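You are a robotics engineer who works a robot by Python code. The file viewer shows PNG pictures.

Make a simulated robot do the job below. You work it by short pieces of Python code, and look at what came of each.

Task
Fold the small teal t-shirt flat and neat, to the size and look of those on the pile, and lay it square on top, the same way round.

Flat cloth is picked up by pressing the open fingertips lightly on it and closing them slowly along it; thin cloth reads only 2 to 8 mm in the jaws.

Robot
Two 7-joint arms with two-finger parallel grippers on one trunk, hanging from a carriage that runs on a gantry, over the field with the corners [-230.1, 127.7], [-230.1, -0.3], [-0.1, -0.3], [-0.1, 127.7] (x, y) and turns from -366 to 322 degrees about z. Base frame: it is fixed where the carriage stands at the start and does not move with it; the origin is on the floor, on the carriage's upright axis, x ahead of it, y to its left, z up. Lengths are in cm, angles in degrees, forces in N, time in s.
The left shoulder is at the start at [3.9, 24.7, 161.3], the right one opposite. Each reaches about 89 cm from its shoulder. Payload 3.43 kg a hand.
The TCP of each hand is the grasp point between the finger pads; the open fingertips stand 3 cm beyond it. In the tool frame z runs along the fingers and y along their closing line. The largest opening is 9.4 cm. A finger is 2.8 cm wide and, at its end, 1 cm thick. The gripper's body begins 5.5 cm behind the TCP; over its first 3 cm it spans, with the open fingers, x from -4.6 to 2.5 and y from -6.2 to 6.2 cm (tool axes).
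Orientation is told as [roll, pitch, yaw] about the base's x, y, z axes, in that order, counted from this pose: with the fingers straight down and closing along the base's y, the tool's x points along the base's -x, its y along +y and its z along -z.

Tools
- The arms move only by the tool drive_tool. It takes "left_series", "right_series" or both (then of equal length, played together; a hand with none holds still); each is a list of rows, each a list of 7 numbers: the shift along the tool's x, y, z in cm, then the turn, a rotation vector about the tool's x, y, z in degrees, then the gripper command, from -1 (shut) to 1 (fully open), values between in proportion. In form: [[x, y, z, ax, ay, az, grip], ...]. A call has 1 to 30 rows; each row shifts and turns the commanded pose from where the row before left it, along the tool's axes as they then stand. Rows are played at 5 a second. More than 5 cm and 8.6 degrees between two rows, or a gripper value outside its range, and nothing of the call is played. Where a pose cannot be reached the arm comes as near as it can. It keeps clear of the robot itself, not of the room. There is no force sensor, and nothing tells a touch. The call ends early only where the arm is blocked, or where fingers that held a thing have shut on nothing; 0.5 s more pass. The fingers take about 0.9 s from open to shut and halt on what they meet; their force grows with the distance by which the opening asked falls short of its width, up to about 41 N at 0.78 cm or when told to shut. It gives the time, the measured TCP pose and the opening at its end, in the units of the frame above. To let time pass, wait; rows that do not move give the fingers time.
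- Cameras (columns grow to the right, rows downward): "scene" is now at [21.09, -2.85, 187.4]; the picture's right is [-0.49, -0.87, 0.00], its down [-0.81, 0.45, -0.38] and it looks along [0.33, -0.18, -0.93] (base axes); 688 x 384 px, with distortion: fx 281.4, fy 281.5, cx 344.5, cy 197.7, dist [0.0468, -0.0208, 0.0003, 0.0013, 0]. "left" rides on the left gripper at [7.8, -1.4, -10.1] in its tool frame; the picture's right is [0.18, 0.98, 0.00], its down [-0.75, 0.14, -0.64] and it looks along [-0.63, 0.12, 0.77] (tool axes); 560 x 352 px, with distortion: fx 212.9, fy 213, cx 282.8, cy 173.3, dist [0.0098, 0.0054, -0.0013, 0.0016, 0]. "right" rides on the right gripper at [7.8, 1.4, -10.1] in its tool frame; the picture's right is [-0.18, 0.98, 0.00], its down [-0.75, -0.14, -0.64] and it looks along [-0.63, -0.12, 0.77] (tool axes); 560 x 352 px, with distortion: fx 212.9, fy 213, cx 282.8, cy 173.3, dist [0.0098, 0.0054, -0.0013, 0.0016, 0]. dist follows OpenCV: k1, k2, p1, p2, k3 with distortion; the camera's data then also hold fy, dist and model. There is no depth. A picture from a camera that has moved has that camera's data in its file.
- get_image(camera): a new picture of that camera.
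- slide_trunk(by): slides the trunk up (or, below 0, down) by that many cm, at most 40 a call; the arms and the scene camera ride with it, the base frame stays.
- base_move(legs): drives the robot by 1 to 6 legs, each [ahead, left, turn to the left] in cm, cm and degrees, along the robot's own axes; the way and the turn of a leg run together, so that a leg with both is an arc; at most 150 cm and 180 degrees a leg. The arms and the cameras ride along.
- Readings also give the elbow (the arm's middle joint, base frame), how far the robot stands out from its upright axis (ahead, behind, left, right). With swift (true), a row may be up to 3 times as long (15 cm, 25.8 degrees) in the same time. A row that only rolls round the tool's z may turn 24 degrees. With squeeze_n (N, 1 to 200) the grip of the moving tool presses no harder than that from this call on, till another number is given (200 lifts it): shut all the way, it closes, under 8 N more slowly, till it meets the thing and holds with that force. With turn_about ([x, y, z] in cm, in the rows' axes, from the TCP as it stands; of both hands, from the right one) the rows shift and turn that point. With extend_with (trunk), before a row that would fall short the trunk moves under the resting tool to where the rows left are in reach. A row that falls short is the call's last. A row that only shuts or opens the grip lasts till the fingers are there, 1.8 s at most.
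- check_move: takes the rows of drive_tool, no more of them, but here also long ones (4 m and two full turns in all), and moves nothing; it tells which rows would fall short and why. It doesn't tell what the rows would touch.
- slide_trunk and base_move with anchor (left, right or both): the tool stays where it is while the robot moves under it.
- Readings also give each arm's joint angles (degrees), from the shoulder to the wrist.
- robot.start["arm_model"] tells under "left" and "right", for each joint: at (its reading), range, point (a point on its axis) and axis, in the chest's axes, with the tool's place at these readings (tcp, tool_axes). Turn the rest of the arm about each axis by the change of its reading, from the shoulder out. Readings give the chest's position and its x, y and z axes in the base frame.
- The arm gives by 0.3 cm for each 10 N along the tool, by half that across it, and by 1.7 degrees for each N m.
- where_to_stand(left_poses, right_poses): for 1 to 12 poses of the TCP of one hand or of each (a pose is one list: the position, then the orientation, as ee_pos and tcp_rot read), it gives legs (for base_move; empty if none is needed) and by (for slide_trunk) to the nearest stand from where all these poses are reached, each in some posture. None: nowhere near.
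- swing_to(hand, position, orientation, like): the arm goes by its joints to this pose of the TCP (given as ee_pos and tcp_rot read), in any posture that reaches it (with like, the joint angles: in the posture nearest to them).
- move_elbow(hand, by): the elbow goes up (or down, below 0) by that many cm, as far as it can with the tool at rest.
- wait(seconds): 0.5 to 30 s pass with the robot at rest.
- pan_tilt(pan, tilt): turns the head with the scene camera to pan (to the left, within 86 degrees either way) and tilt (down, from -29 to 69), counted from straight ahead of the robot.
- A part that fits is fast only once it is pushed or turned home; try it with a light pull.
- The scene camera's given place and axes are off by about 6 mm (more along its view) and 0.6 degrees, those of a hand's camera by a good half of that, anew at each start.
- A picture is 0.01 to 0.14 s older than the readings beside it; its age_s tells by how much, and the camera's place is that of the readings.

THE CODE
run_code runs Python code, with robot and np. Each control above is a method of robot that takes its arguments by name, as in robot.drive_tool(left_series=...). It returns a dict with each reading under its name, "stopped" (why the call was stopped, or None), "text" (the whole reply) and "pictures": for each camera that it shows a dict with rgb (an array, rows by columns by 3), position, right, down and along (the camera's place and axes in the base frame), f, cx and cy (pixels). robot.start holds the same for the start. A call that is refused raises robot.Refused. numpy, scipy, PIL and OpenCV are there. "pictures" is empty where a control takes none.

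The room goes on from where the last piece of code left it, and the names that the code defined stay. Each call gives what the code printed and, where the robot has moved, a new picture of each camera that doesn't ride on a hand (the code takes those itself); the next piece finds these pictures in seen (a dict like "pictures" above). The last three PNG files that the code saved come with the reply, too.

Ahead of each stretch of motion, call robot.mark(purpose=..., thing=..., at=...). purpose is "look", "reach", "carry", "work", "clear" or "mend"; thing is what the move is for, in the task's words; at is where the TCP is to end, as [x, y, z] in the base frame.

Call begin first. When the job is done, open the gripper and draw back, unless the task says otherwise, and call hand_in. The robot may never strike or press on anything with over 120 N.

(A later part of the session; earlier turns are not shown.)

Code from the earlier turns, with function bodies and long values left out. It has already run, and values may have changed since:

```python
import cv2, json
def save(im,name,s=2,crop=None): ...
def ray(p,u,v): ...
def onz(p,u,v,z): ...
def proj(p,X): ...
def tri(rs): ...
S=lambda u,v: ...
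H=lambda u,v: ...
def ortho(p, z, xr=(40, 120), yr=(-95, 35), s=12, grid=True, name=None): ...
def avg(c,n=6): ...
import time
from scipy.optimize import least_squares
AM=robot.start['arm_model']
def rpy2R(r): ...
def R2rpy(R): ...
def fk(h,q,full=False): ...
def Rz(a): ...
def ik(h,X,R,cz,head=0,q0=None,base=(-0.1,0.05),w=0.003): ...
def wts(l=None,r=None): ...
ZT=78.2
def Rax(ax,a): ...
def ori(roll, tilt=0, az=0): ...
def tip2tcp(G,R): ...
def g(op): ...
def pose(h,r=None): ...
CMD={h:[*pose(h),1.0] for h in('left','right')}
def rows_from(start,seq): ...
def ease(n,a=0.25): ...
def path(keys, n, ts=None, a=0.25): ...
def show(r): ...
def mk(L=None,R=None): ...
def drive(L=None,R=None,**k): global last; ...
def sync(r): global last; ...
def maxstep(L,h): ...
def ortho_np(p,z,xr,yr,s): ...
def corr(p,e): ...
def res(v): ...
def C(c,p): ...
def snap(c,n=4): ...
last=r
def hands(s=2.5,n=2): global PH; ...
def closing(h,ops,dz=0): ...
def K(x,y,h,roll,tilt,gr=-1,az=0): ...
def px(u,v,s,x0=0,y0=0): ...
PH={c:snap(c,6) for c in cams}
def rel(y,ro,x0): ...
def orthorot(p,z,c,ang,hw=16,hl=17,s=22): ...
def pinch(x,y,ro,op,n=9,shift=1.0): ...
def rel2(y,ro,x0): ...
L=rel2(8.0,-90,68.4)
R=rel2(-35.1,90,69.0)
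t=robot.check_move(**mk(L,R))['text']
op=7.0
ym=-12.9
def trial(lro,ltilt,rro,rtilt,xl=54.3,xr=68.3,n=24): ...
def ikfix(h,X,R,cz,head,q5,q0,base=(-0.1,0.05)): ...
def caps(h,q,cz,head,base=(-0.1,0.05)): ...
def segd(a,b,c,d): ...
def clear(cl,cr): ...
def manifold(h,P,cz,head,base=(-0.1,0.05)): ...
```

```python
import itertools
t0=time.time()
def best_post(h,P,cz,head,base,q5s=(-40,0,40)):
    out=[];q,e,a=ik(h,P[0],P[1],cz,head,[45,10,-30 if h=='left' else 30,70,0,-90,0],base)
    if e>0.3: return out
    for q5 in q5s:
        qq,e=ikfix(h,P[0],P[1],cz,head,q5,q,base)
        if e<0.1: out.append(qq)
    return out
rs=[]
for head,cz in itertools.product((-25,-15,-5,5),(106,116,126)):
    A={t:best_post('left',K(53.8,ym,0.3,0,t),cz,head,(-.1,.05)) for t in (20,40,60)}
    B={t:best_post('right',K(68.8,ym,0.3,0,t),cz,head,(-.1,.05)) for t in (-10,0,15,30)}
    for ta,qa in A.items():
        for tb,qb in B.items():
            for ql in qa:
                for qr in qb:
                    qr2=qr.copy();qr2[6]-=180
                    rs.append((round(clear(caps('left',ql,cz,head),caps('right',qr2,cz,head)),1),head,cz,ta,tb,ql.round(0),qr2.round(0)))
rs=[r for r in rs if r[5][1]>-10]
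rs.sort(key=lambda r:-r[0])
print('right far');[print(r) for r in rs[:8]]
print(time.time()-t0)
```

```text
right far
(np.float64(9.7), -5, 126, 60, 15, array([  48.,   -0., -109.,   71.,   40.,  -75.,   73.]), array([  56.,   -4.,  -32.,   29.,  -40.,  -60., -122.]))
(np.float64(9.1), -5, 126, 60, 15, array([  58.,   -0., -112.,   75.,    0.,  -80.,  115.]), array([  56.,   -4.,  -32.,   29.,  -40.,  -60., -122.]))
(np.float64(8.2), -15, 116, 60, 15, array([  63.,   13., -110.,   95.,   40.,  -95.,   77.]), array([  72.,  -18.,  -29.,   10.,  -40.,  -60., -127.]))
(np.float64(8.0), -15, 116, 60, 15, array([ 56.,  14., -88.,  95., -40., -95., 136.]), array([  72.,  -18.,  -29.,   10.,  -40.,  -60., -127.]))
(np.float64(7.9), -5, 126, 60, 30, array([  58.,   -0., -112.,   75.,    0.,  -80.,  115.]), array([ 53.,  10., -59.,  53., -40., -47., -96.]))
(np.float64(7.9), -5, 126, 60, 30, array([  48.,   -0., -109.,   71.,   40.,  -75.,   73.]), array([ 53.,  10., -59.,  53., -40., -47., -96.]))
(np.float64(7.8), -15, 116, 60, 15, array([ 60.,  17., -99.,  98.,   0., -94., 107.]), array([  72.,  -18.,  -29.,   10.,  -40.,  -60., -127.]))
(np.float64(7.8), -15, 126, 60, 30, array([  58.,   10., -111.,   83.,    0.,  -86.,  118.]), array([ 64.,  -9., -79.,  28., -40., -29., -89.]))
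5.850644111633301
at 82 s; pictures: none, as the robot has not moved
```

```python
rs1=[]
for head,cz,by in itertools.product((-40,-25,-10),(110,120),(0.05,12)):
    base=(-.1,by)
    A={t:best_post('left',K(68.8,ym,0.3,0,t),cz,head,base) for t in (-10,0,10)}
    B={t:best_post('right',K(53.8,ym,0.3,0,t),cz,head,base) for t in (0,15,30)}
    for ta,qa in A.items():
        for tb,qb in B.items():
            b=None
            for ql in qa:
                for qr in qb:
                    ql2=ql.copy();ql2[6]+=180
                    c=(round(clear(caps('left',ql2,cz,head,base),caps('right',qr,cz,head,base)),1),head,cz,by,ta,tb,ql.round(0),qr.round(0))
                    if b is None or c[0]>b[0]: b=c
            if b: rs1.append(b)
rs1.sort(key=lambda r:-r[0])
[print(r) for r in rs1[:25]];
```

```text
(np.float64(10.7), -40, 120, 12, 0, 30, array([ 58.,   5.,   1.,  30., -40., -88.,  75.]), array([ 36.,  -9., -40.,  68., -40., -66.,  44.]))
(np.float64(10.4), -40, 110, 12, -10, 30, array([  72.,    4.,   14.,   18.,  -40., -101.,   72.]), array([ 33., -20., -24.,  78., -40., -85.,  31.]))
(np.float64(8.3), -40, 120, 12, 10, 30, array([ 49.,   5.,  -5.,  48., -40., -88.,  80.]), array([ 36.,  -9., -40.,  68., -40., -66.,  44.]))
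(np.float64(7.8), -25, 120, 0.05, 0, 30, array([ 56.,  -2.,  -1.,  34., -40., -90.,  67.]), array([ 32.,  -2., -45.,  82., -40., -75.,  62.]))
(np.float64(7.4), -25, 110, 0.05, -10, 30, array([  70.,   -3.,   13.,   21.,  -40., -104.,   64.]), array([ 27., -14., -30.,  91., -40., -93.,  48.]))
(np.float64(7.0), -40, 120, 12, 0, 15, array([ 58.,   5.,   1.,  30., -40., -88.,  75.]), array([ 42., -20., -28.,  51., -40., -80.,  35.]))
(np.float64(6.4), -10, 110, 0.05, 10, 30, array([ 71., -16., -16.,  22., -40., -83.,  71.]), array([ 20.,  -8., -17., 105., -40., -99.,  46.]))
(np.float64(6.3), -25, 120, 0.05, 10, 30, array([ 46.,  -0.,  -8.,  52., -40., -89.,  71.]), array([ 32.,  -2., -45.,  82., -40., -75.,  62.]))
(np.float64(5.9), -40, 110, 12, 0, 30, array([  58.,   -0.,   13.,   45.,  -40., -107.,   72.]), array([ 33., -20., -24.,  78., -40., -85.,  31.]))
(np.float64(4.9), -25, 110, 12, 10, 30, array([ 65., -13., -14.,  31.,   0., -90.,  43.]), array([ 25., -14., -12.,  94., -40., -93.,  29.]))
(np.float64(4.5), -40, 110, 12, 10, 30, array([  51.,    0.,    5.,   59.,  -40., -105.,   75.]), array([ 33., -20., -24.,  78., -40., -85.,  31.]))
(np.float64(4.5), -25, 120, 0.05, 0, 15, array([ 56.,  -2.,  -1.,  34., -40., -90.,  67.]), array([ 31., -16., -28.,  70., -40., -90.,  47.]))
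(np.float64(4.3), -40, 120, 0.05, -10, 30, array([  46.,    4.,   26.,   51.,  -40., -109.,   59.]), array([ 40., -15., -57.,  67., -40., -66.,  62.]))
(np.float64(4.3), -40, 120, 12, 10, 15, array([ 49.,   5.,  -5.,  48., -40., -88.,  80.]), array([ 42., -20., -28.,  51., -40., -80.,  35.]))
(np.float64(3.8), -25, 110, 0.05, -10, 15, array([  70.,   -3.,   13.,   21.,  -40., -104.,   64.]), array([  33.,  -19.,  -32.,   82.,    0., -104.,   12.]))
(np.float64(3.6), -25, 120, 0.05, 10, 15, array([ 46.,  -0.,  -8.,  52., -40., -89.,  71.]), array([ 31., -16., -28.,  70., -40., -90.,  47.]))
(np.float64(3.3), -25, 110, 0.05, 0, 30, array([  57.,   -7.,   10.,   48.,  -40., -108.,   64.]), array([ 27., -14., -30.,  91., -40., -93.,  48.]))
(np.float64(3.2), -40, 120, 0.05, 0, 30, array([  39.,    3.,   20.,   65.,  -40., -106.,   61.]), array([ 40., -15., -57.,  67., -40., -66.,  62.]))
(np.float64(3.1), -10, 110, 0.05, 10, 15, array([ 71., -16., -16.,  22., -40., -83.,  71.]), array([  26.,  -19.,   -7.,   95.,  -40., -113.,   39.]))
(np.float64(2.9), -40, 120, 0.05, 10, 30, array([  32.,    5.,   13.,   75.,  -40., -100.,   65.]), array([ 40., -15., -57.,  67., -40., -66.,  62.]))
(np.float64(2.1), -25, 110, 0.05, 0, 15, array([  57.,   -7.,   10.,   48.,  -40., -108.,   64.]), array([  33.,  -19.,  -32.,   82.,    0., -104.,   12.]))
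(np.float64(1.9), -25, 110, 0.05, 10, 30, array([  49.,   -6.,    2.,   62.,  -40., -106.,   65.]), array([ 27., -14., -30.,  91., -40., -93.,  48.]))
(np.float64(1.2), -25, 110, 12, 10, 15, array([ 65., -13., -14.,  31.,   0., -90.,  43.]), array([  34.,  -20.,   -5.,   82.,  -40., -107.,   27.]))
(np.float64(0.9), -25, 110, 0.05, 10, 15, array([  49.,   -6.,    2.,   62.,  -40., -106.,   65.]), array([  33.,  -19.,  -32.,   82.,    0., -104.,   12.]))
(np.float64(-3.3), -25, 110, 12, 10, 0, array([ 65., -13., -14.,  31.,   0., -90.,  43.]), array([  43.,  -17.,  -17.,   68.,    0., -114.,   -1.]))
at 82 s; pictures: none, as the robot has not moved
```

```python
rs=[]
for head,cz in itertools.product((0,-6),(115.7,121,126,131)):
    A={t:best_post('left',K(53.8,ym,0.3,0,t),cz,head,(-.1,.05),(-40,-15,15,40)) for t in (35,45,55)}
    B={t:best_post('right',K(68.8,ym,0.3,0,t),cz,head,(-.1,.05),(-40,-15)) for t in (0,10,20)}
    for ta,qa in A.items():
        for tb,qb in B.items():
            b=[]
            for ql in qa:
                for qr in qb:
                    qr2=qr.copy();qr2[6]-=180
                    b.append((round(float(clear(caps('left',ql,cz,head),caps('right',qr2,cz,head))),1),round(float(clear(caps('left',ql,cz,head),caps('right',qr,cz,head))),1),ql.round(0).tolist(),qr.round(0).tolist()))
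            if b:
                b=max(b)
                if b[0]>1.5: print(head,cz,ta,tb,b)
```

```text
0 115.7 55 0 (3.5, 3.5, [51.0, -0.0, -96.0, 84.0, 40.0, -83.0, 56.0], [62.0, -6.0, -1.0, 30.0, -40.0, -92.0, 45.0])
0 121 45 0 (2.6, 2.6, [37.0, -4.0, -80.0, 77.0, 40.0, -76.0, 40.0], [57.0, -7.0, -5.0, 30.0, -15.0, -87.0, 24.0])
0 121 55 0 (4.8, 4.8, [46.0, -2.0, -97.0, 77.0, 40.0, -76.0, 58.0], [57.0, -7.0, -5.0, 30.0, -15.0, -87.0, 24.0])
0 121 55 10 (3.6, 3.6, [46.0, -2.0, -97.0, 77.0, 40.0, -76.0, 58.0], [49.0, -2.0, -10.0, 45.0, -40.0, -82.0, 49.0])
0 121 55 20 (3.0, 3.0, [46.0, -2.0, -97.0, 77.0, 40.0, -76.0, 58.0], [42.0, 2.0, -17.0, 60.0, -40.0, -77.0, 54.0])
0 126 35 10 (3.0, 3.0, [33.0, -6.0, -69.0, 71.0, 15.0, -75.0, 54.0], [53.0, -0.0, -20.0, 33.0, -40.0, -70.0, 53.0])
0 126 35 20 (1.9, 1.9, [33.0, -6.0, -69.0, 71.0, 15.0, -75.0, 54.0], [44.0, 6.0, -27.0, 51.0, -40.0, -65.0, 61.0])
0 126 45 10 (5.7, 5.7, [32.0, -7.0, -77.0, 68.0, 40.0, -67.0, 39.0], [53.0, -0.0, -20.0, 33.0, -40.0, -70.0, 53.0])
0 126 45 20 (3.8, 3.8, [32.0, -7.0, -77.0, 68.0, 40.0, -67.0, 39.0], [44.0, 6.0, -27.0, 51.0, -40.0, -65.0, 61.0])
0 126 55 10 (7.8, 7.8, [41.0, -4.0, -96.0, 67.0, 40.0, -69.0, 59.0], [53.0, -0.0, -20.0, 33.0, -40.0, -70.0, 53.0])
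0 126 55 20 (6.3, 5.8, [41.0, -4.0, -96.0, 67.0, 40.0, -69.0, 59.0], [44.0, 6.0, -27.0, 51.0, -40.0, -65.0, 61.0])
0 131 35 10 (2.9, 2.9, [23.0, -18.0, -55.0, 57.0, 40.0, -58.0, 19.0], [51.0, -5.0, -15.0, 26.0, -15.0, -66.0, 28.0])
0 131 35 20 (4.3, 2.8, [32.0, -8.0, -70.0, 61.0, 15.0, -67.0, 56.0], [50.0, 6.0, -43.0, 38.0, -40.0, -50.0, 70.0])
0 131 45 10 (5.9, 5.9, [26.0, -11.0, -72.0, 58.0, 40.0, -56.0, 36.0], [51.0, -5.0, -15.0, 26.0, -15.0, -66.0, 28.0])
0 131 45 20 (7.6, 4.4, [26.0, -11.0, -72.0, 58.0, 40.0, -56.0, 36.0], [50.0, 6.0, -43.0, 38.0, -40.0, -50.0, 70.0])
0 131 55 10 (8.5, 8.4, [35.0, -8.0, -93.0, 56.0, 40.0, -59.0, 58.0], [51.0, -5.0, -15.0, 26.0, -15.0, -66.0, 28.0])
0 131 55 20 (9.6, 5.8, [35.0, -8.0, -93.0, 56.0, 40.0, -59.0, 58.0], [50.0, 6.0, -43.0, 38.0, -40.0, -50.0, 70.0])
-6 115.7 55 10 (2.6, 2.6, [54.0, 6.0, -98.0, 89.0, 40.0, -88.0, 61.0], [57.0, -9.0, -11.0, 38.0, -40.0, -85.0, 48.0])
-6 121 35 10 (2.2, 2.2, [34.0, 1.0, -65.0, 83.0, 15.0, -85.0, 55.0], [61.0, -8.0, -20.0, 26.0, -40.0, -71.0, 51.0])
-6 121 45 10 (4.7, 4.7, [39.0, 3.0, -81.0, 82.0, 40.0, -81.0, 46.0], [61.0, -8.0, -20.0, 26.0, -40.0, -71.0, 51.0])
-6 121 45 20 (2.0, 2.0, [39.0, 3.0, -81.0, 82.0, 40.0, -81.0, 46.0], [49.0, -2.0, -26.0, 48.0, -40.0, -71.0, 56.0])
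-6 121 55 10 (6.8, 6.8, [49.0, 4.0, -99.0, 82.0, 40.0, -81.0, 64.0], [61.0, -8.0, -20.0, 26.0, -40.0, -71.0, 51.0])
-6 121 55 20 (4.1, 4.1, [49.0, 4.0, -99.0, 82.0, 40.0, -81.0, 64.0], [49.0, -2.0, -26.0, 48.0, -40.0, -71.0, 56.0])
-6 126 35 10 (2.1, 2.1, [28.0, -5.0, -63.0, 73.0, 40.0, -74.0, 30.0], [57.0, -11.0, -16.0, 21.0, -15.0, -68.0, 27.0])
-6 126 35 20 (2.7, 2.7, [33.0, 0.0, -67.0, 76.0, 15.0, -78.0, 57.0], [53.0, -1.0, -38.0, 37.0, -40.0, -57.0, 63.0])
-6 126 45 10 (4.6, 4.6, [34.0, 0.0, -79.0, 74.0, 40.0, -72.0, 46.0], [57.0, -11.0, -16.0, 21.0, -15.0, -68.0, 27.0])
-6 126 45 20 (5.4, 4.4, [34.0, 0.0, -79.0, 74.0, 40.0, -72.0, 46.0], [53.0, -1.0, -38.0, 37.0, -40.0, -57.0, 63.0])
-6 126 55 10 (7.3, 7.3, [44.0, 2.0, -99.0, 73.0, 40.0, -74.0, 65.0], [57.0, -11.0, -16.0, 21.0, -15.0, -68.0, 27.0])
-6 126 55 20 (7.5, 5.8, [44.0, 2.0, -99.0, 73.0, 40.0, -74.0, 65.0], [53.0, -1.0, -38.0, 37.0, -40.0, -57.0, 63.0])
-6 131 45 20 (3.7, 3.7, [29.0, -4.0, -75.0, 64.0, 40.0, -62.0, 43.0], [48.0, -7.0, -26.0, 31.0, -15.0, -57.0, 34.0])
-6 131 55 20 (6.2, 5.8, [38.0, -2.0, -97.0, 62.0, 40.0, -66.0, 65.0], [48.0, -7.0, -26.0, 31.0, -15.0, -57.0, 34.0])
at 82 s; pictures: none, as the robot has not moved
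```

```python
def trial(lt,rro,rt,xl=54.0,xr=68.6,n=22,hh=2.6):
    L=path([CMD['left'],K(57,3,8,-45,42,g(op)),K(xl,ym,hh,0,lt,g(op))],n,a=0.15)
    R=path([CMD['right'],K(69.5,-25,7,(rro+90)/2,8,g(op)),K(xr,ym,hh,rro,rt,g(op))],n,a=0.15)
    L2=[K(xl,ym,h,0,lt,g(op)) for h in(1.2,0.2)];R2=[K(xr,ym,h,rro,rt,g(op)) for h in(1.2,0.2)]
    return L,R,robot.check_move(**mk(L+L2,R+R2))['text']
for a in [(50,0,0),(55,0,0),(60,0,0),(55,179,0)]:
    print(a,trial(*a)[2],'\n')
```

```text
(50, 0, 0) left hand would fall short: row 20 (row 20: the arm would meet the other arm; short by 1.1 cm and 2.0 degrees; another posture of the arm reaches the last pose; with extend_with the robot looks for a place from which the rows are in reach) 

(55, 0, 0) every row is in reach 

(60, 0, 0) every row is in reach 

(55, 179, 0) left hand would fall short: row 21 (row 21: the arm would meet the other arm; short by 1.3 cm and 3.0 degrees; another posture of the arm reaches the last pose; with extend_with the robot looks for a place from which the rows are in reach)
at 82 s; pictures: scene
```

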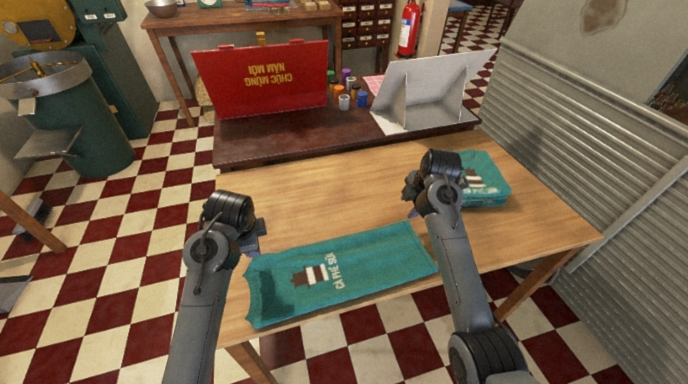

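```python
LT=58
L,R,t=trial(LT,0,0,xl=55.0,xr=68.5,hh=3.6);print(t)
if 'every row' not in t:
    L,R,t=trial(LT,0,0,xl=54.6,xr=68.6,hh=3.6);print(t)
if 'every row' in t:
    robot.mark(purpose='reach',thing='teal t-shirt, half-fold line at both side folds',at=[68.5,ym,81.3])
    r=drive(L,R)
    hands(2,3)
```

```text
every row is in reach
left [52.38, -12.89, 83.09] [-0.3, -57.8, 0.5] gap 7.07 q [53.3, -1.5, -97.2, 84.1, 48.7, -84.4, 49.0] elb [30.8, 20.7, 95.3] err [-0.08  0.01 -0.3 ]
right [68.37, -12.84, 84.45] [-0.2, 0.0, 0.0] gap 7.07 q [64.2, -13.2, -11.3, 28.4, 52.7, -95.5, -35.9] elb [34.8, -16.3, 104.2] err [-0.13  0.06 -0.35]
chest [-0.09, 0.05, 115.76] [-0.17, 0.14, 0.1] t 86.6 stopped None
at 87 s; pictures: scene, l.png, r.png
```

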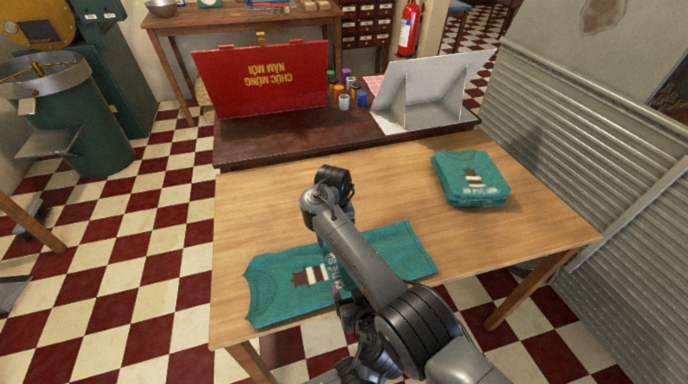

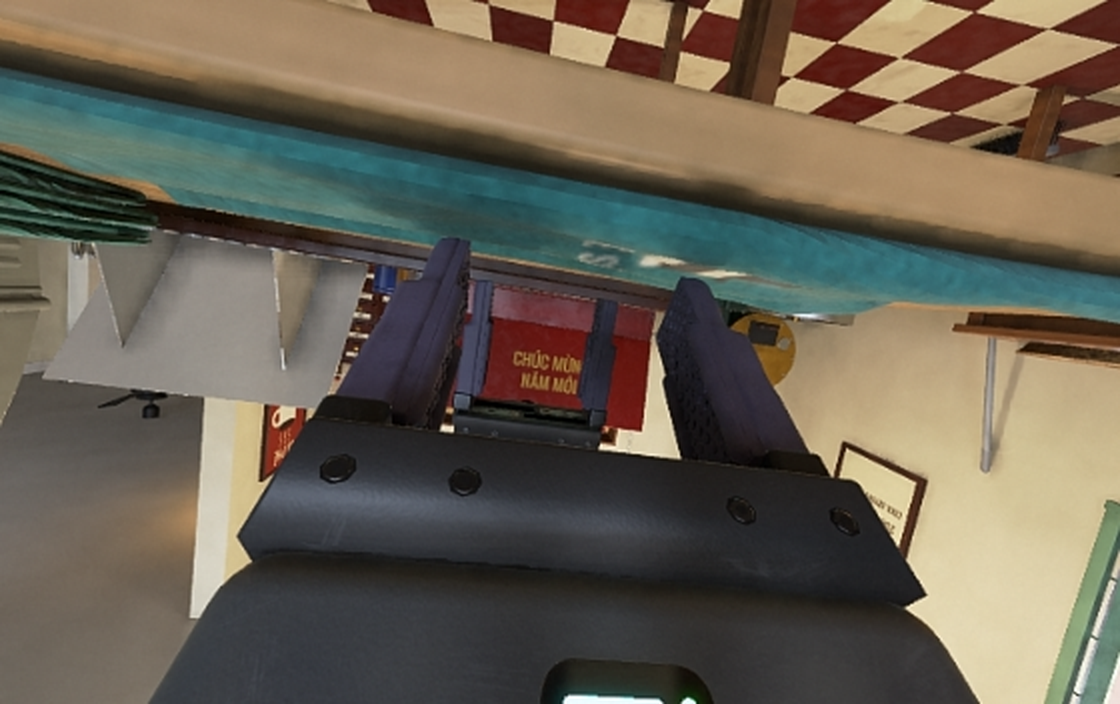

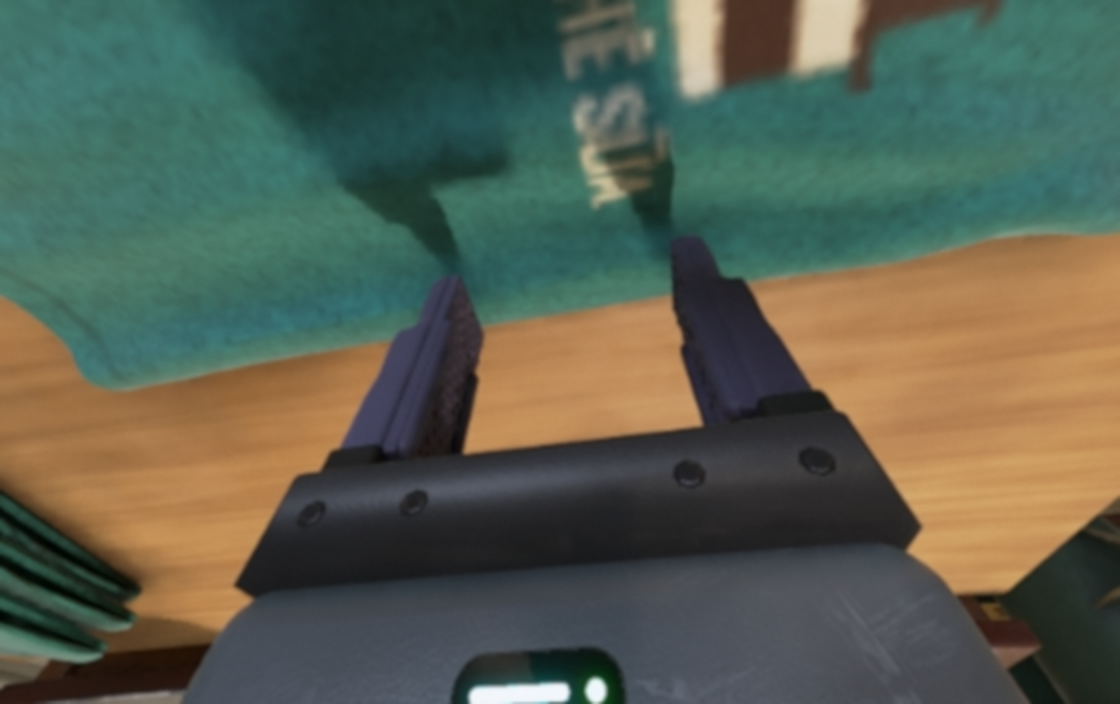

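```python
sync(last)
L=path([CMD['left'],K(55.0,ym,1.7,0,LT,g(op)),K(55.0,ym,1.05,0,LT,g(op))],6)
R=path([CMD['right'],K(68.5,ym,0.7,0,0,g(op)),K(68.5,ym,-0.05,0,0,g(op))],6)
t=robot.check_move(**mk(L,R))['text'];print(t)
if 'every row' in t:
    r=drive(L,R)
    hands(2,2)
```

```text
every row is in reach
left [52.49, -13.0, 81.14] [0.4, -58.3, -0.2] gap 6.95 q [51.7, -2.1, -98.3, 81.3, 48.7, -81.8, 49.9] elb [30.1, 20.3, 94.5] err [ 0.03 -0.1   0.3 ]
right [68.63, -12.91, 81.38] [0.2, -0.2, 0.1] gap 6.95 q [62.9, -13.7, -6.4, 26.2, 47.2, -89.6, -32.2] elb [34.5, -16.2, 103.6] err [ 0.13 -0.01  0.23]
chest [-0.02, 0.05, 115.77] [-0.17, 0.14, 0.1] t 88.4 stopped None
at 88 s; pictures: scene, l.png, r.png
```

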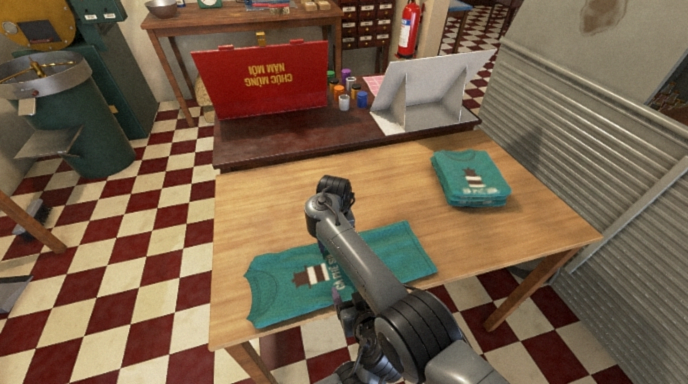

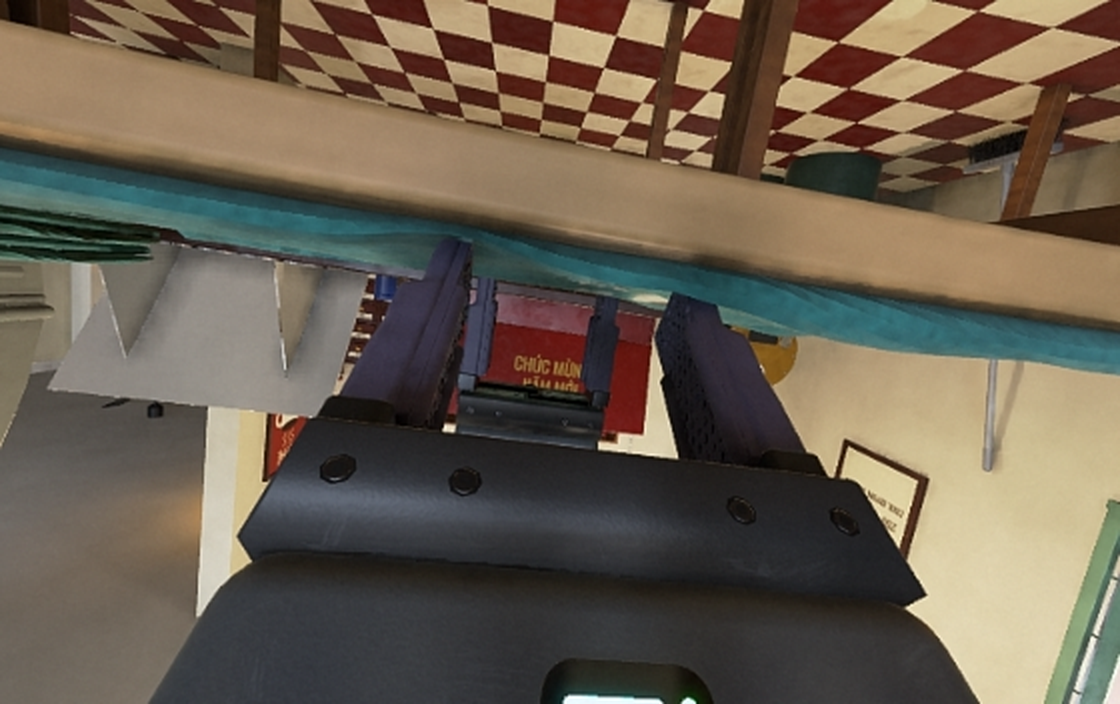

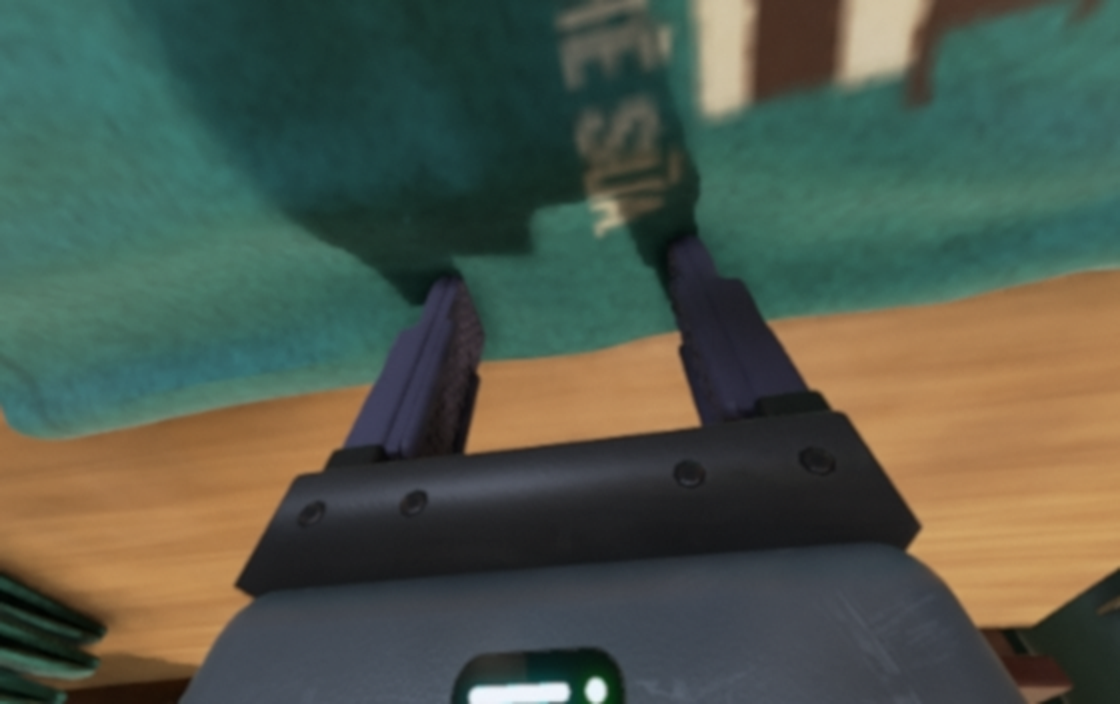

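```python
ops=list(np.linspace(7,1.7,12)[1:])+[0,0,0,0]
def closing(h,ops,dz):
    X,R,_=CMD[h];return [(X+np.array([0.004*(i+1),0,dz]),R,g(o)) for i,o in enumerate(ops)]
robot.mark(purpose='work',thing='teal t-shirt: pinch the half-fold line',at=[68.5,ym,81.3])
r=drive(closing('left',ops,0.1),closing('right',ops,0.0))
hands(2.5,3)
save(PH['scene']['rgb'],'s.png',5,(200,160,480,345))
```

```text
left [52.63, -12.95, 81.21] [-0.1, -58.2, 0.4] gap 0.72 q [51.5, -2.1, -97.8, 81.3, 48.6, -81.6, 49.8] elb [30.1, 20.4, 94.4] err [ 0.11 -0.05  0.27]
right [68.7, -12.89, 81.43] [0.3, -0.2, 0.0] gap 0.72 q [63.0, -13.7, -6.2, 26.1, 47.0, -89.5, -32.0] elb [34.6, -16.2, 103.6] err [0.14 0.01 0.28]
chest [0.0, 0.06, 115.77] [-0.17, 0.14, 0.1] t 94.2 stopped None
at 95 s; pictures: scene, l.png, r.png, s.png
```

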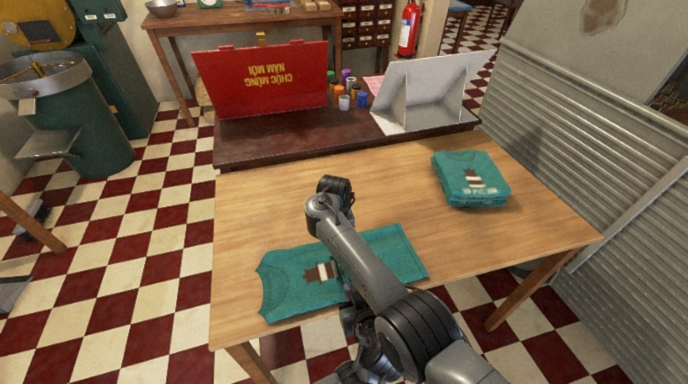

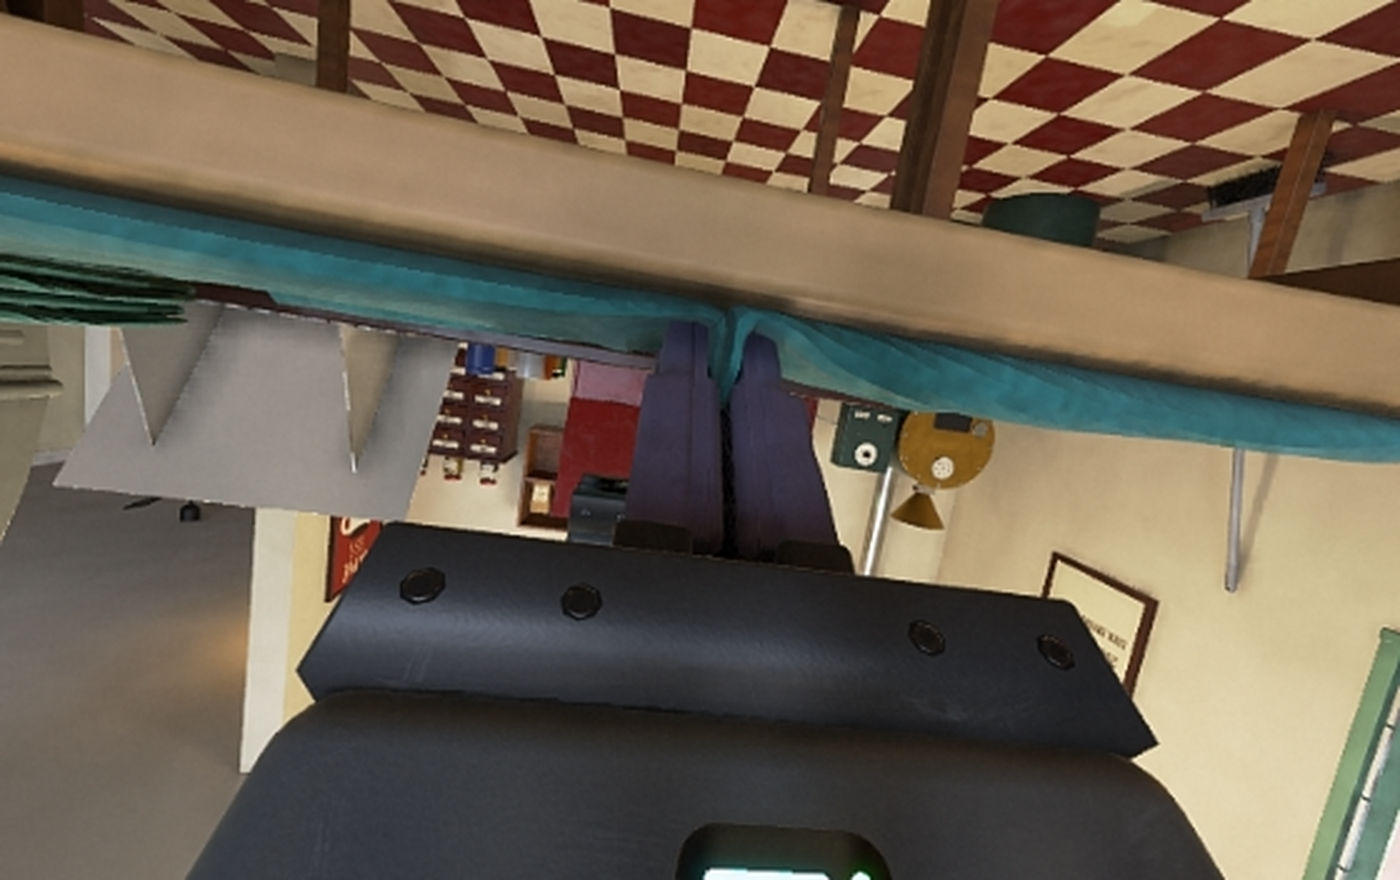

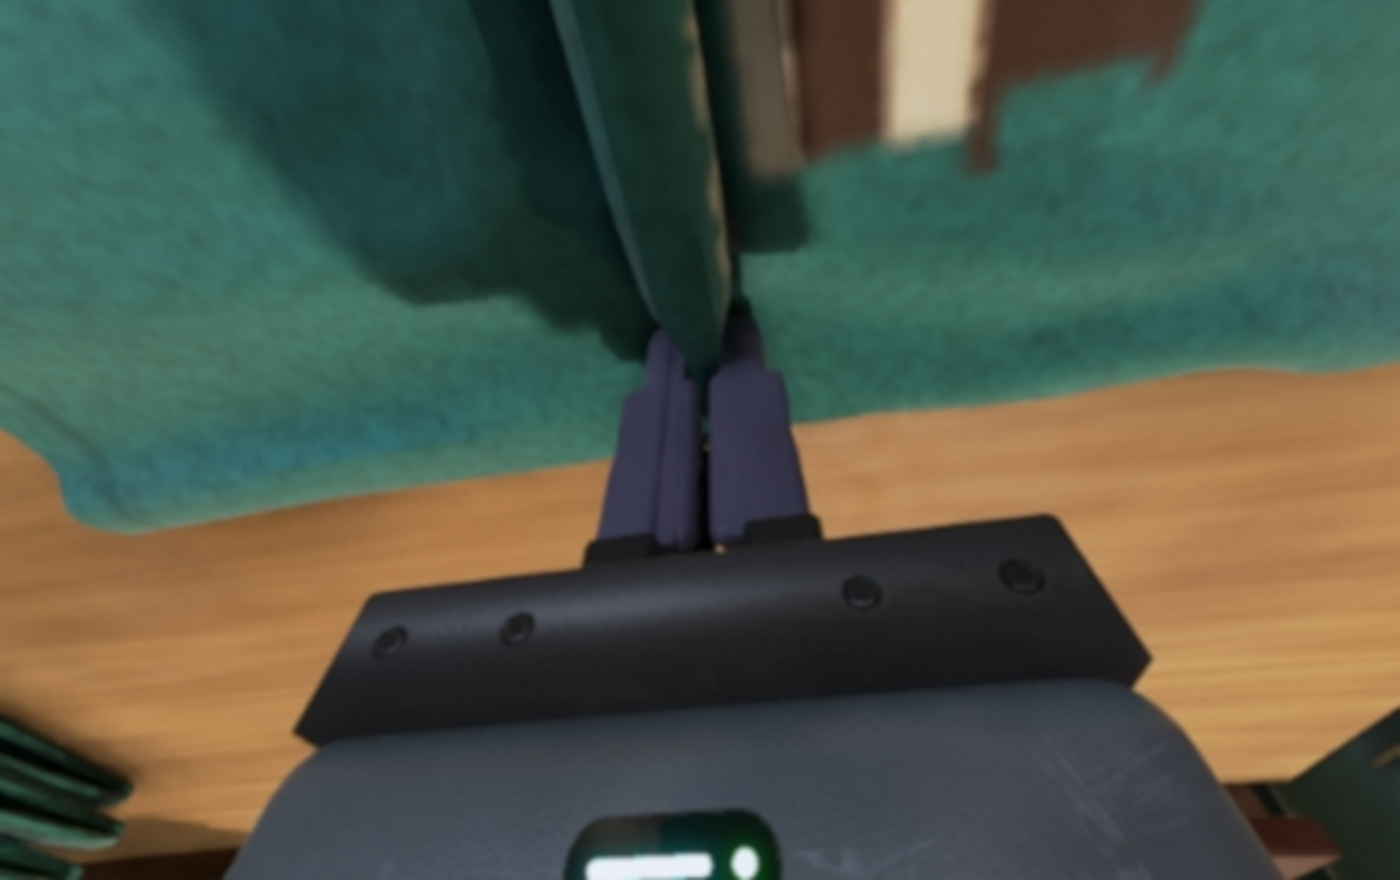

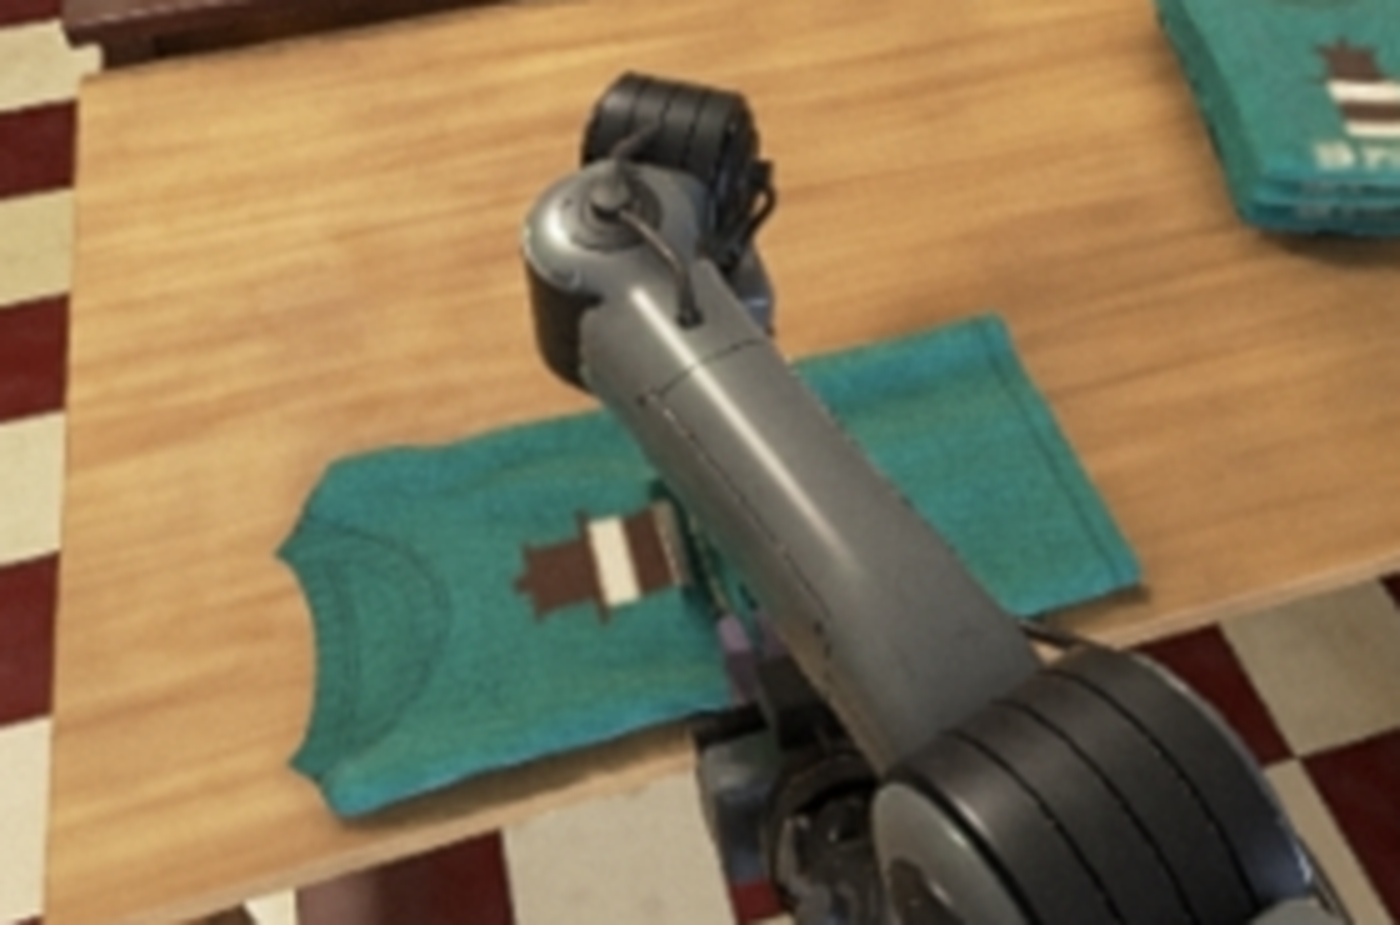

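```python
robot.mark(purpose='work',thing='teal t-shirt: fold it in half',at=[68.6,ym,106.4])
r=robot.slide_trunk(by=25);sync(r);show(r)
hands(2.5,2)
save(PH['scene']['rgb'],'s.png',5,(200,160,480,384))
```

```text
left [52.45, -12.88, 105.81] [0.0, -57.8, 0.3] gap 0.72 q [51.3, -1.8, -97.5, 81.4, 47.4, -81.6, 50.7] elb [30.0, 20.5, 119.3] err [0. 0. 0.]
right [68.46, -12.95, 105.98] [0.3, 0.0, 0.0] gap 0.72 q [63.7, -14.1, -5.0, 24.3, 48.1, -88.1, -33.3] elb [34.7, -16.1, 129.0] err [0. 0. 0.]
chest [-0.11, 0.06, 140.72] [-0.18, 0.14, 0.1] t 98.7 stopped None
at 100 s; pictures: scene, l.png, r.png, s.png
```

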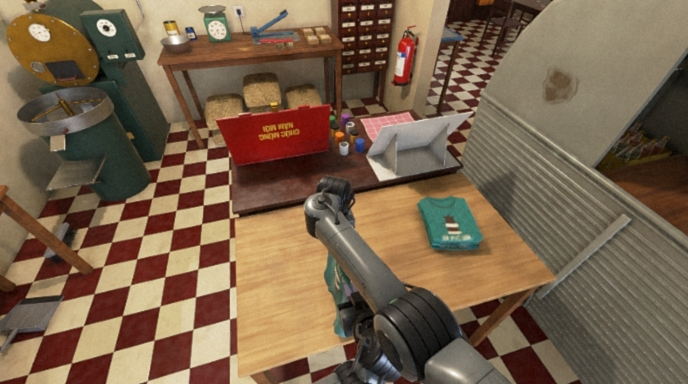

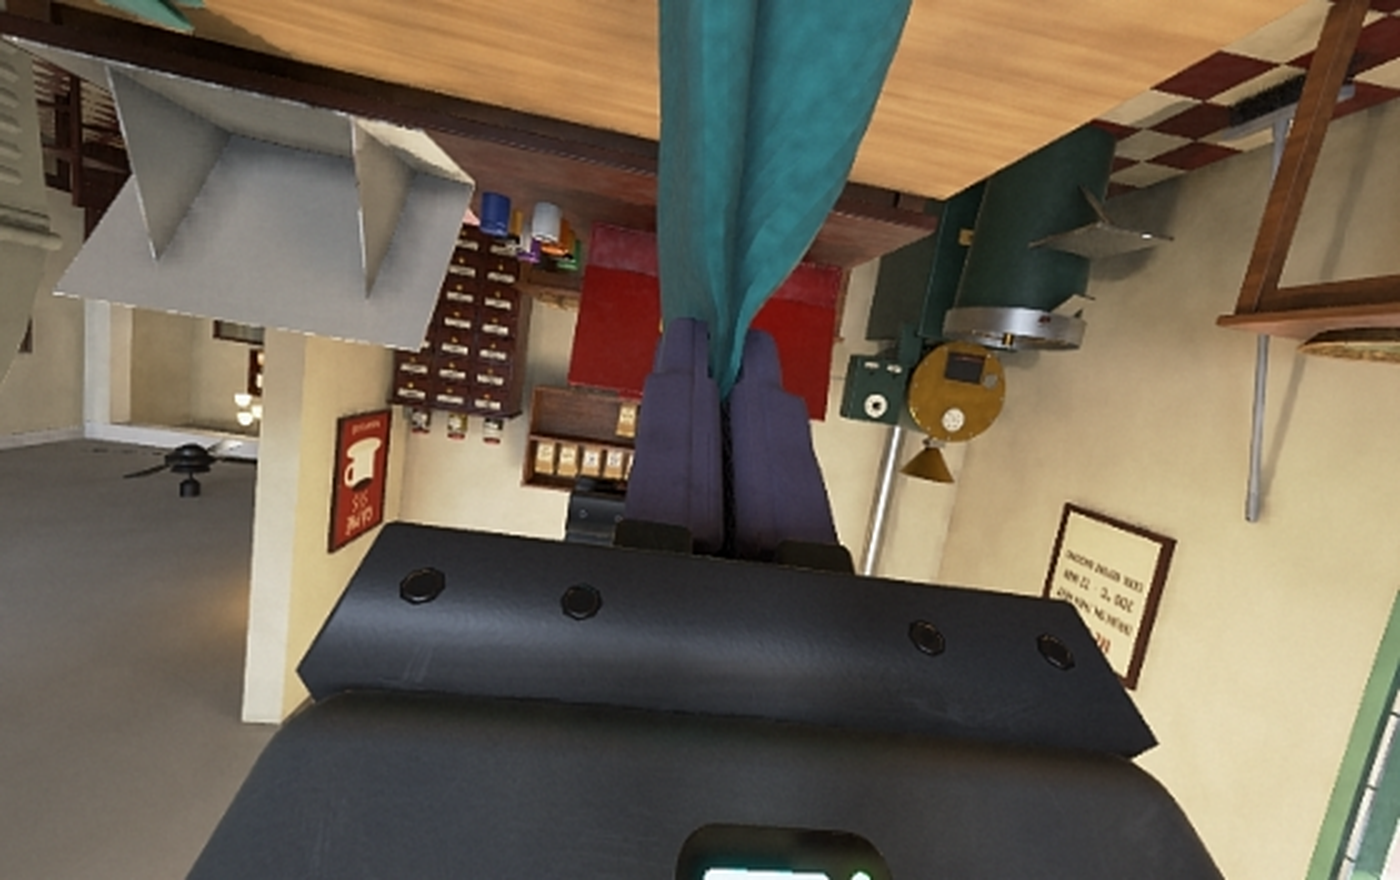

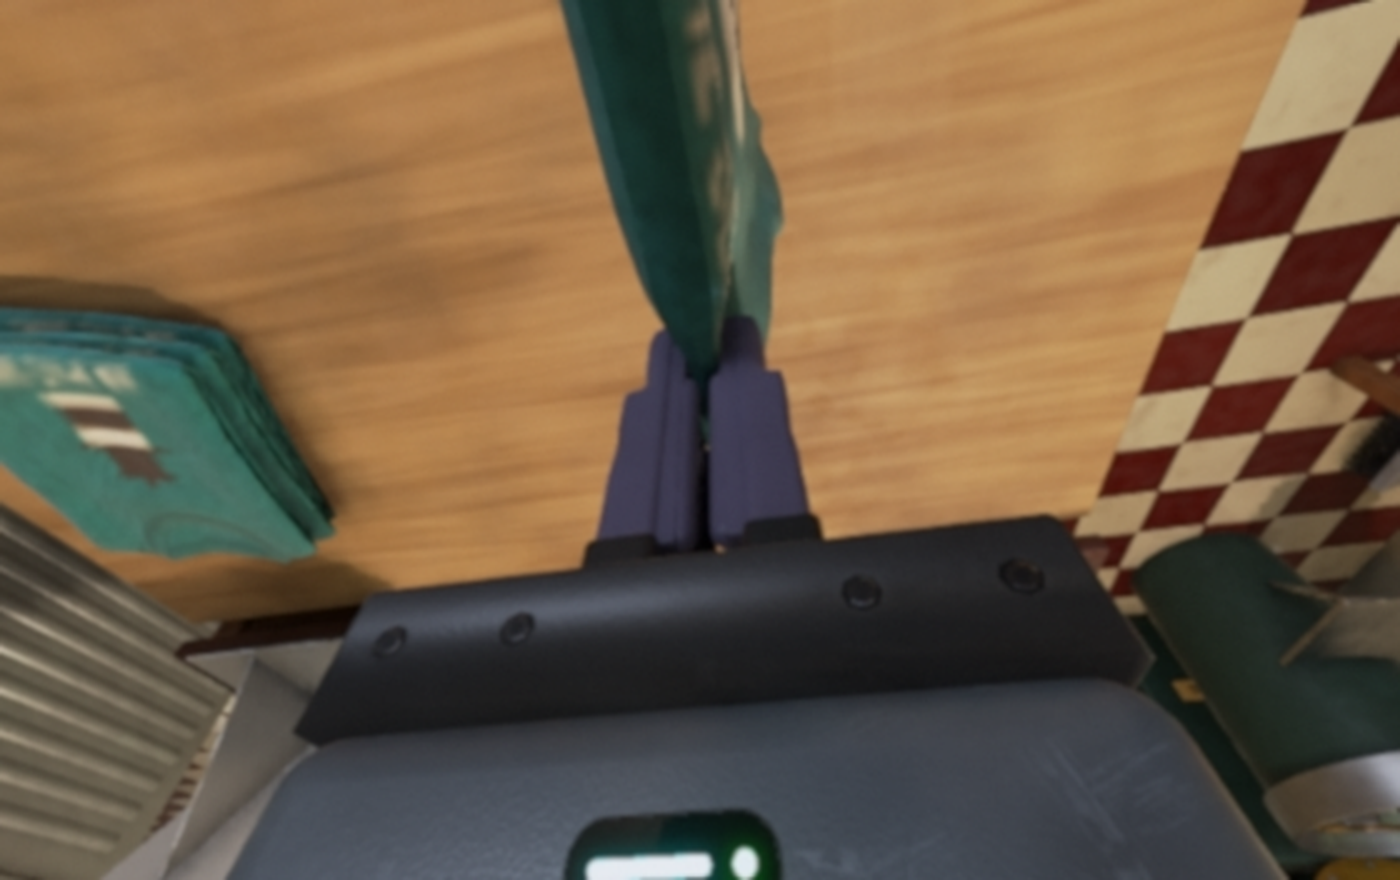

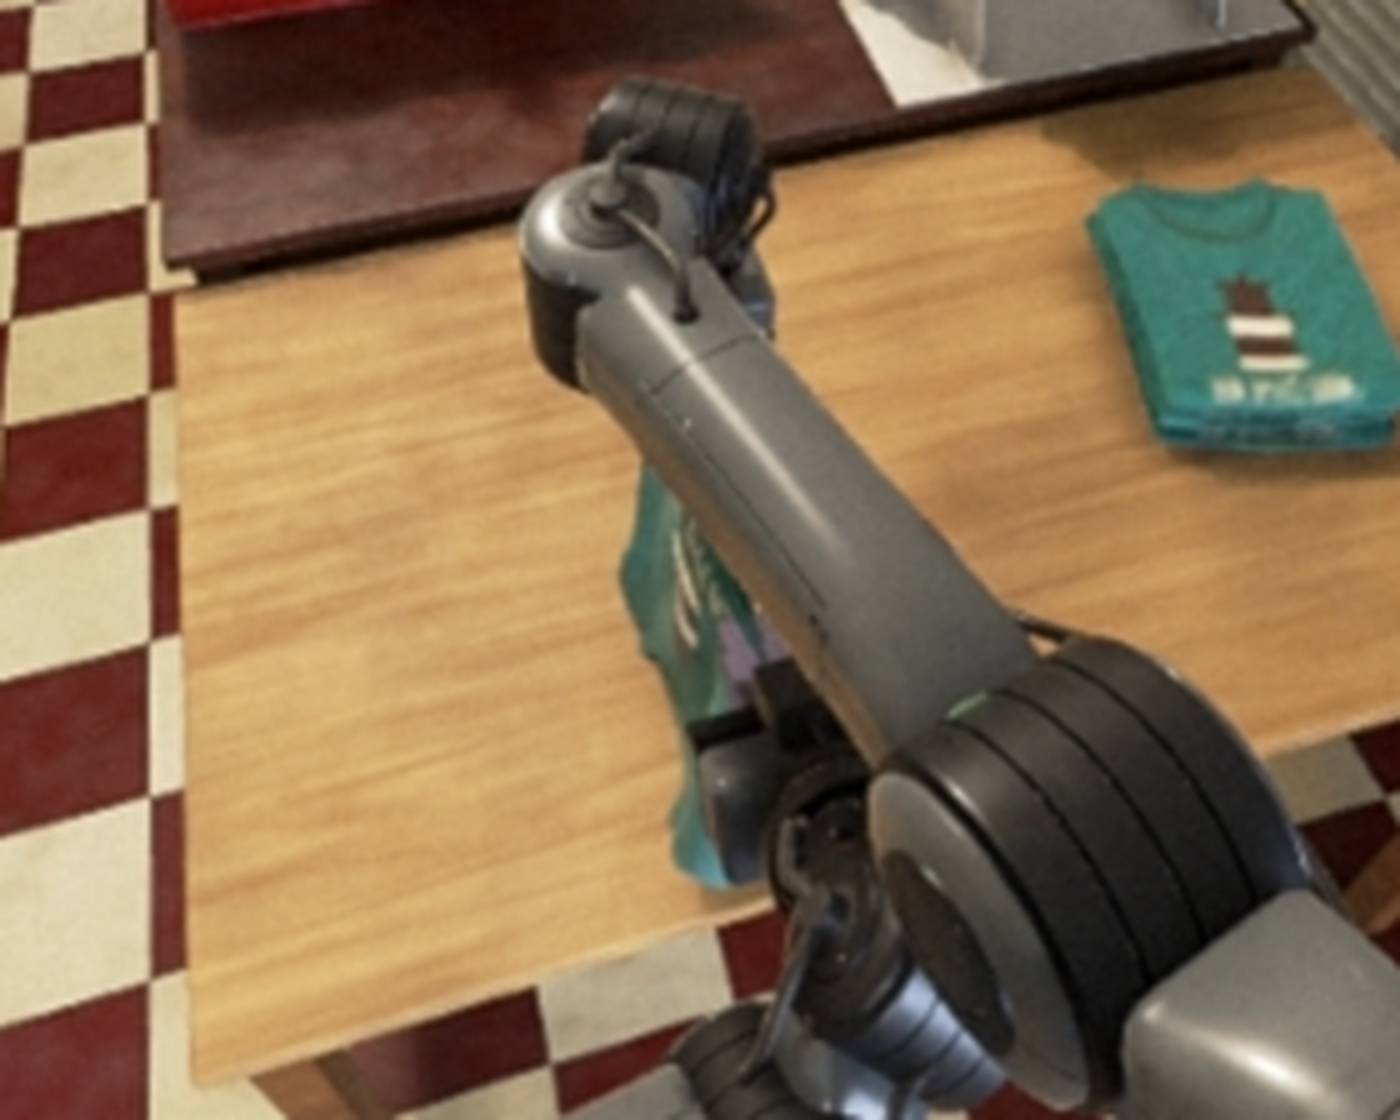

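```python
GL=CMD['left'][0]+3*CMD['left'][1][:,2];GR=CMD['right'][0]+3*CMD['right'][1][:,2]
F0=np.array([(GL[0]+GR[0])/2,(GL[1]+GR[1])/2,GR[2]]);print(GL,GR,F0)
REL={h:(CMD[h][0]-F0,CMD[h][1].copy()) for h in CMD}
def frame(x,y,h,psi,phi):
    M=Rz(psi)@Rax('x',phi);o=np.array([x,y,ZT+h])
    return {k:(o+M@REL[k][0],M@REL[k][1],-1) for k in REL}
print(frame(60,0,10,-90,30)['right'][1][:,2])
qc={h:np.array(last[h+'_joint angles']) for h in CMD}
def margin(h,q):
    lo,hi=np.array(AM[h]['range']).T;return np.minimum(q-lo,hi-q).min()
for head,yc,cz in itertools.product((0,-15,-30),(-10,-22,-34),(118,128,140.7)):
    out=[];q=dict(qc);ok=True
    for x,h,phi in [(71,22.5,25),(61,12,38),(50.3,1.8,45)]:
        f=frame(x,yc,h,-90,phi)
        for k in q:
            q[k],e,a=ik(k,f[k][0],f[k][1],cz,head,q[k] if out else ([50,20,-60,60,-40,-80,0] if k=='left' else [50,0,0,50,0,-80,90]))
            if e>0.2: ok=False
        out.append((q['left'].round(0).astype(int).tolist(),q['right'].round(0).astype(int).tolist()))
    if ok: print(head,yc,cz,out[0],out[2])
```

```text
[ 54.9885447  -12.86670809 104.21137117] [ 68.46       -12.93429211 102.98004112] [ 61.72427235 -12.9005001  102.98004112]
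[ 5.04527624e-01  1.12027637e-16 -8.63395551e-01]
0 -10 118 ([69, 5, -20, 41, -78, -14, -4], [52, -4, -8, 78, 2, -105, 97]) ([9, 14, -18, 100, -55, -18, -27], [2, 27, -37, 123, 26, -72, 109])
0 -10 128 ([64, 4, -24, 34, -71, -8, -15], [43, -3, -9, 77, 3, -95, 96]) ([9, 15, -25, 84, -46, -7, -39], [-8, 15, -28, 109, 23, -54, 99])
0 -10 140.7 ([68, 5, -82, 25, -37, 38, 10], [36, -3, -10, 68, 5, -79, 95]) ([32, 21, -82, 58, 0, 22, -12], [-8, 5, -21, 86, 16, -32, 98])
0 -22 118 ([75, -9, -20, 26, -67, -18, -11], [51, 2, 4, 79, -1, -106, 86]) ([15, 5, -33, 93, -41, -24, -31], [-8, -16, 19, 124, -15, -69, 81])
0 -22 128 ([73, -6, -53, 22, -55, 11, -1], [42, 1, 5, 78, -2, -95, 87]) ([27, 15, -62, 79, -17, -4, -21], [-13, -9, 15, 111, -13, -52, 85])
-15 -10 118 ([55, 27, -16, 71, -79, -10, 14], [62, -18, -13, 56, 2, -94, 96]) ([-5, 27, -9, 113, -45, -15, -21], [10, 13, -42, 112, 16, -70, 104])
-15 -10 128 ([47, 26, -18, 67, -71, -7, 3], [54, -17, -16, 54, 3, -85, 96]) ([-5, 27, -17, 97, -35, -4, -33], [3, 8, -37, 99, 17, -53, 98])
-15 -10 140.7 ([43, 24, -24, 51, -61, 1, -13], [49, -17, -17, 41, 4, -67, 95]) ([3, 22, -27, 69, -29, 13, -44], [1, 0, -31, 75, 12, -32, 95])
-15 -22 118 ([60, 14, -20, 63, -71, -19, 12], [62, -11, -3, 58, -3, -95, 88]) ([7, 21, -29, 106, -31, -23, -23], [-1, -7, -2, 113, -10, -68, 85])
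-15 -22 128 ([52, 14, -24, 59, -63, -14, 2], [54, -10, -5, 56, -3, -85, 89]) ([6, 19, -34, 91, -23, -11, -33], [-4, -3, -4, 100, -9, -52, 87])
-15 -22 140.7 ([50, 12, -31, 42, -52, -2, -13], [50, -9, -6, 43, -2, -68, 88]) ([12, 12, -39, 61, -18, 9, -41], [0, -1, -6, 77, -6, -32, 86])
-15 -34 118 ([67, -1, -23, 45, -60, -23, 2], [67, -3, 6, 49, -7, -92, 81]) ([20, 10, -45, 92, -18, -27, -25], [14, -22, 34, 106, -33, -74, 71])
-15 -34 128 ([61, 0, -28, 39, -52, -15, -6], [59, -3, 5, 47, -8, -82, 81]) ([18, 7, -46, 76, -13, -13, -33], [7, -12, 26, 93, -30, -56, 76])
-15 -34 140.7 ([67, -4, -84, 17, -23, 27, 25], [57, -1, 4, 31, -7, -63, 81]) ([35, 1, -91, 38, 17, 10, 3], [7, -2, 17, 69, -23, -33, 77])
at 100 s; pictures: none, as the robot has not moved
```

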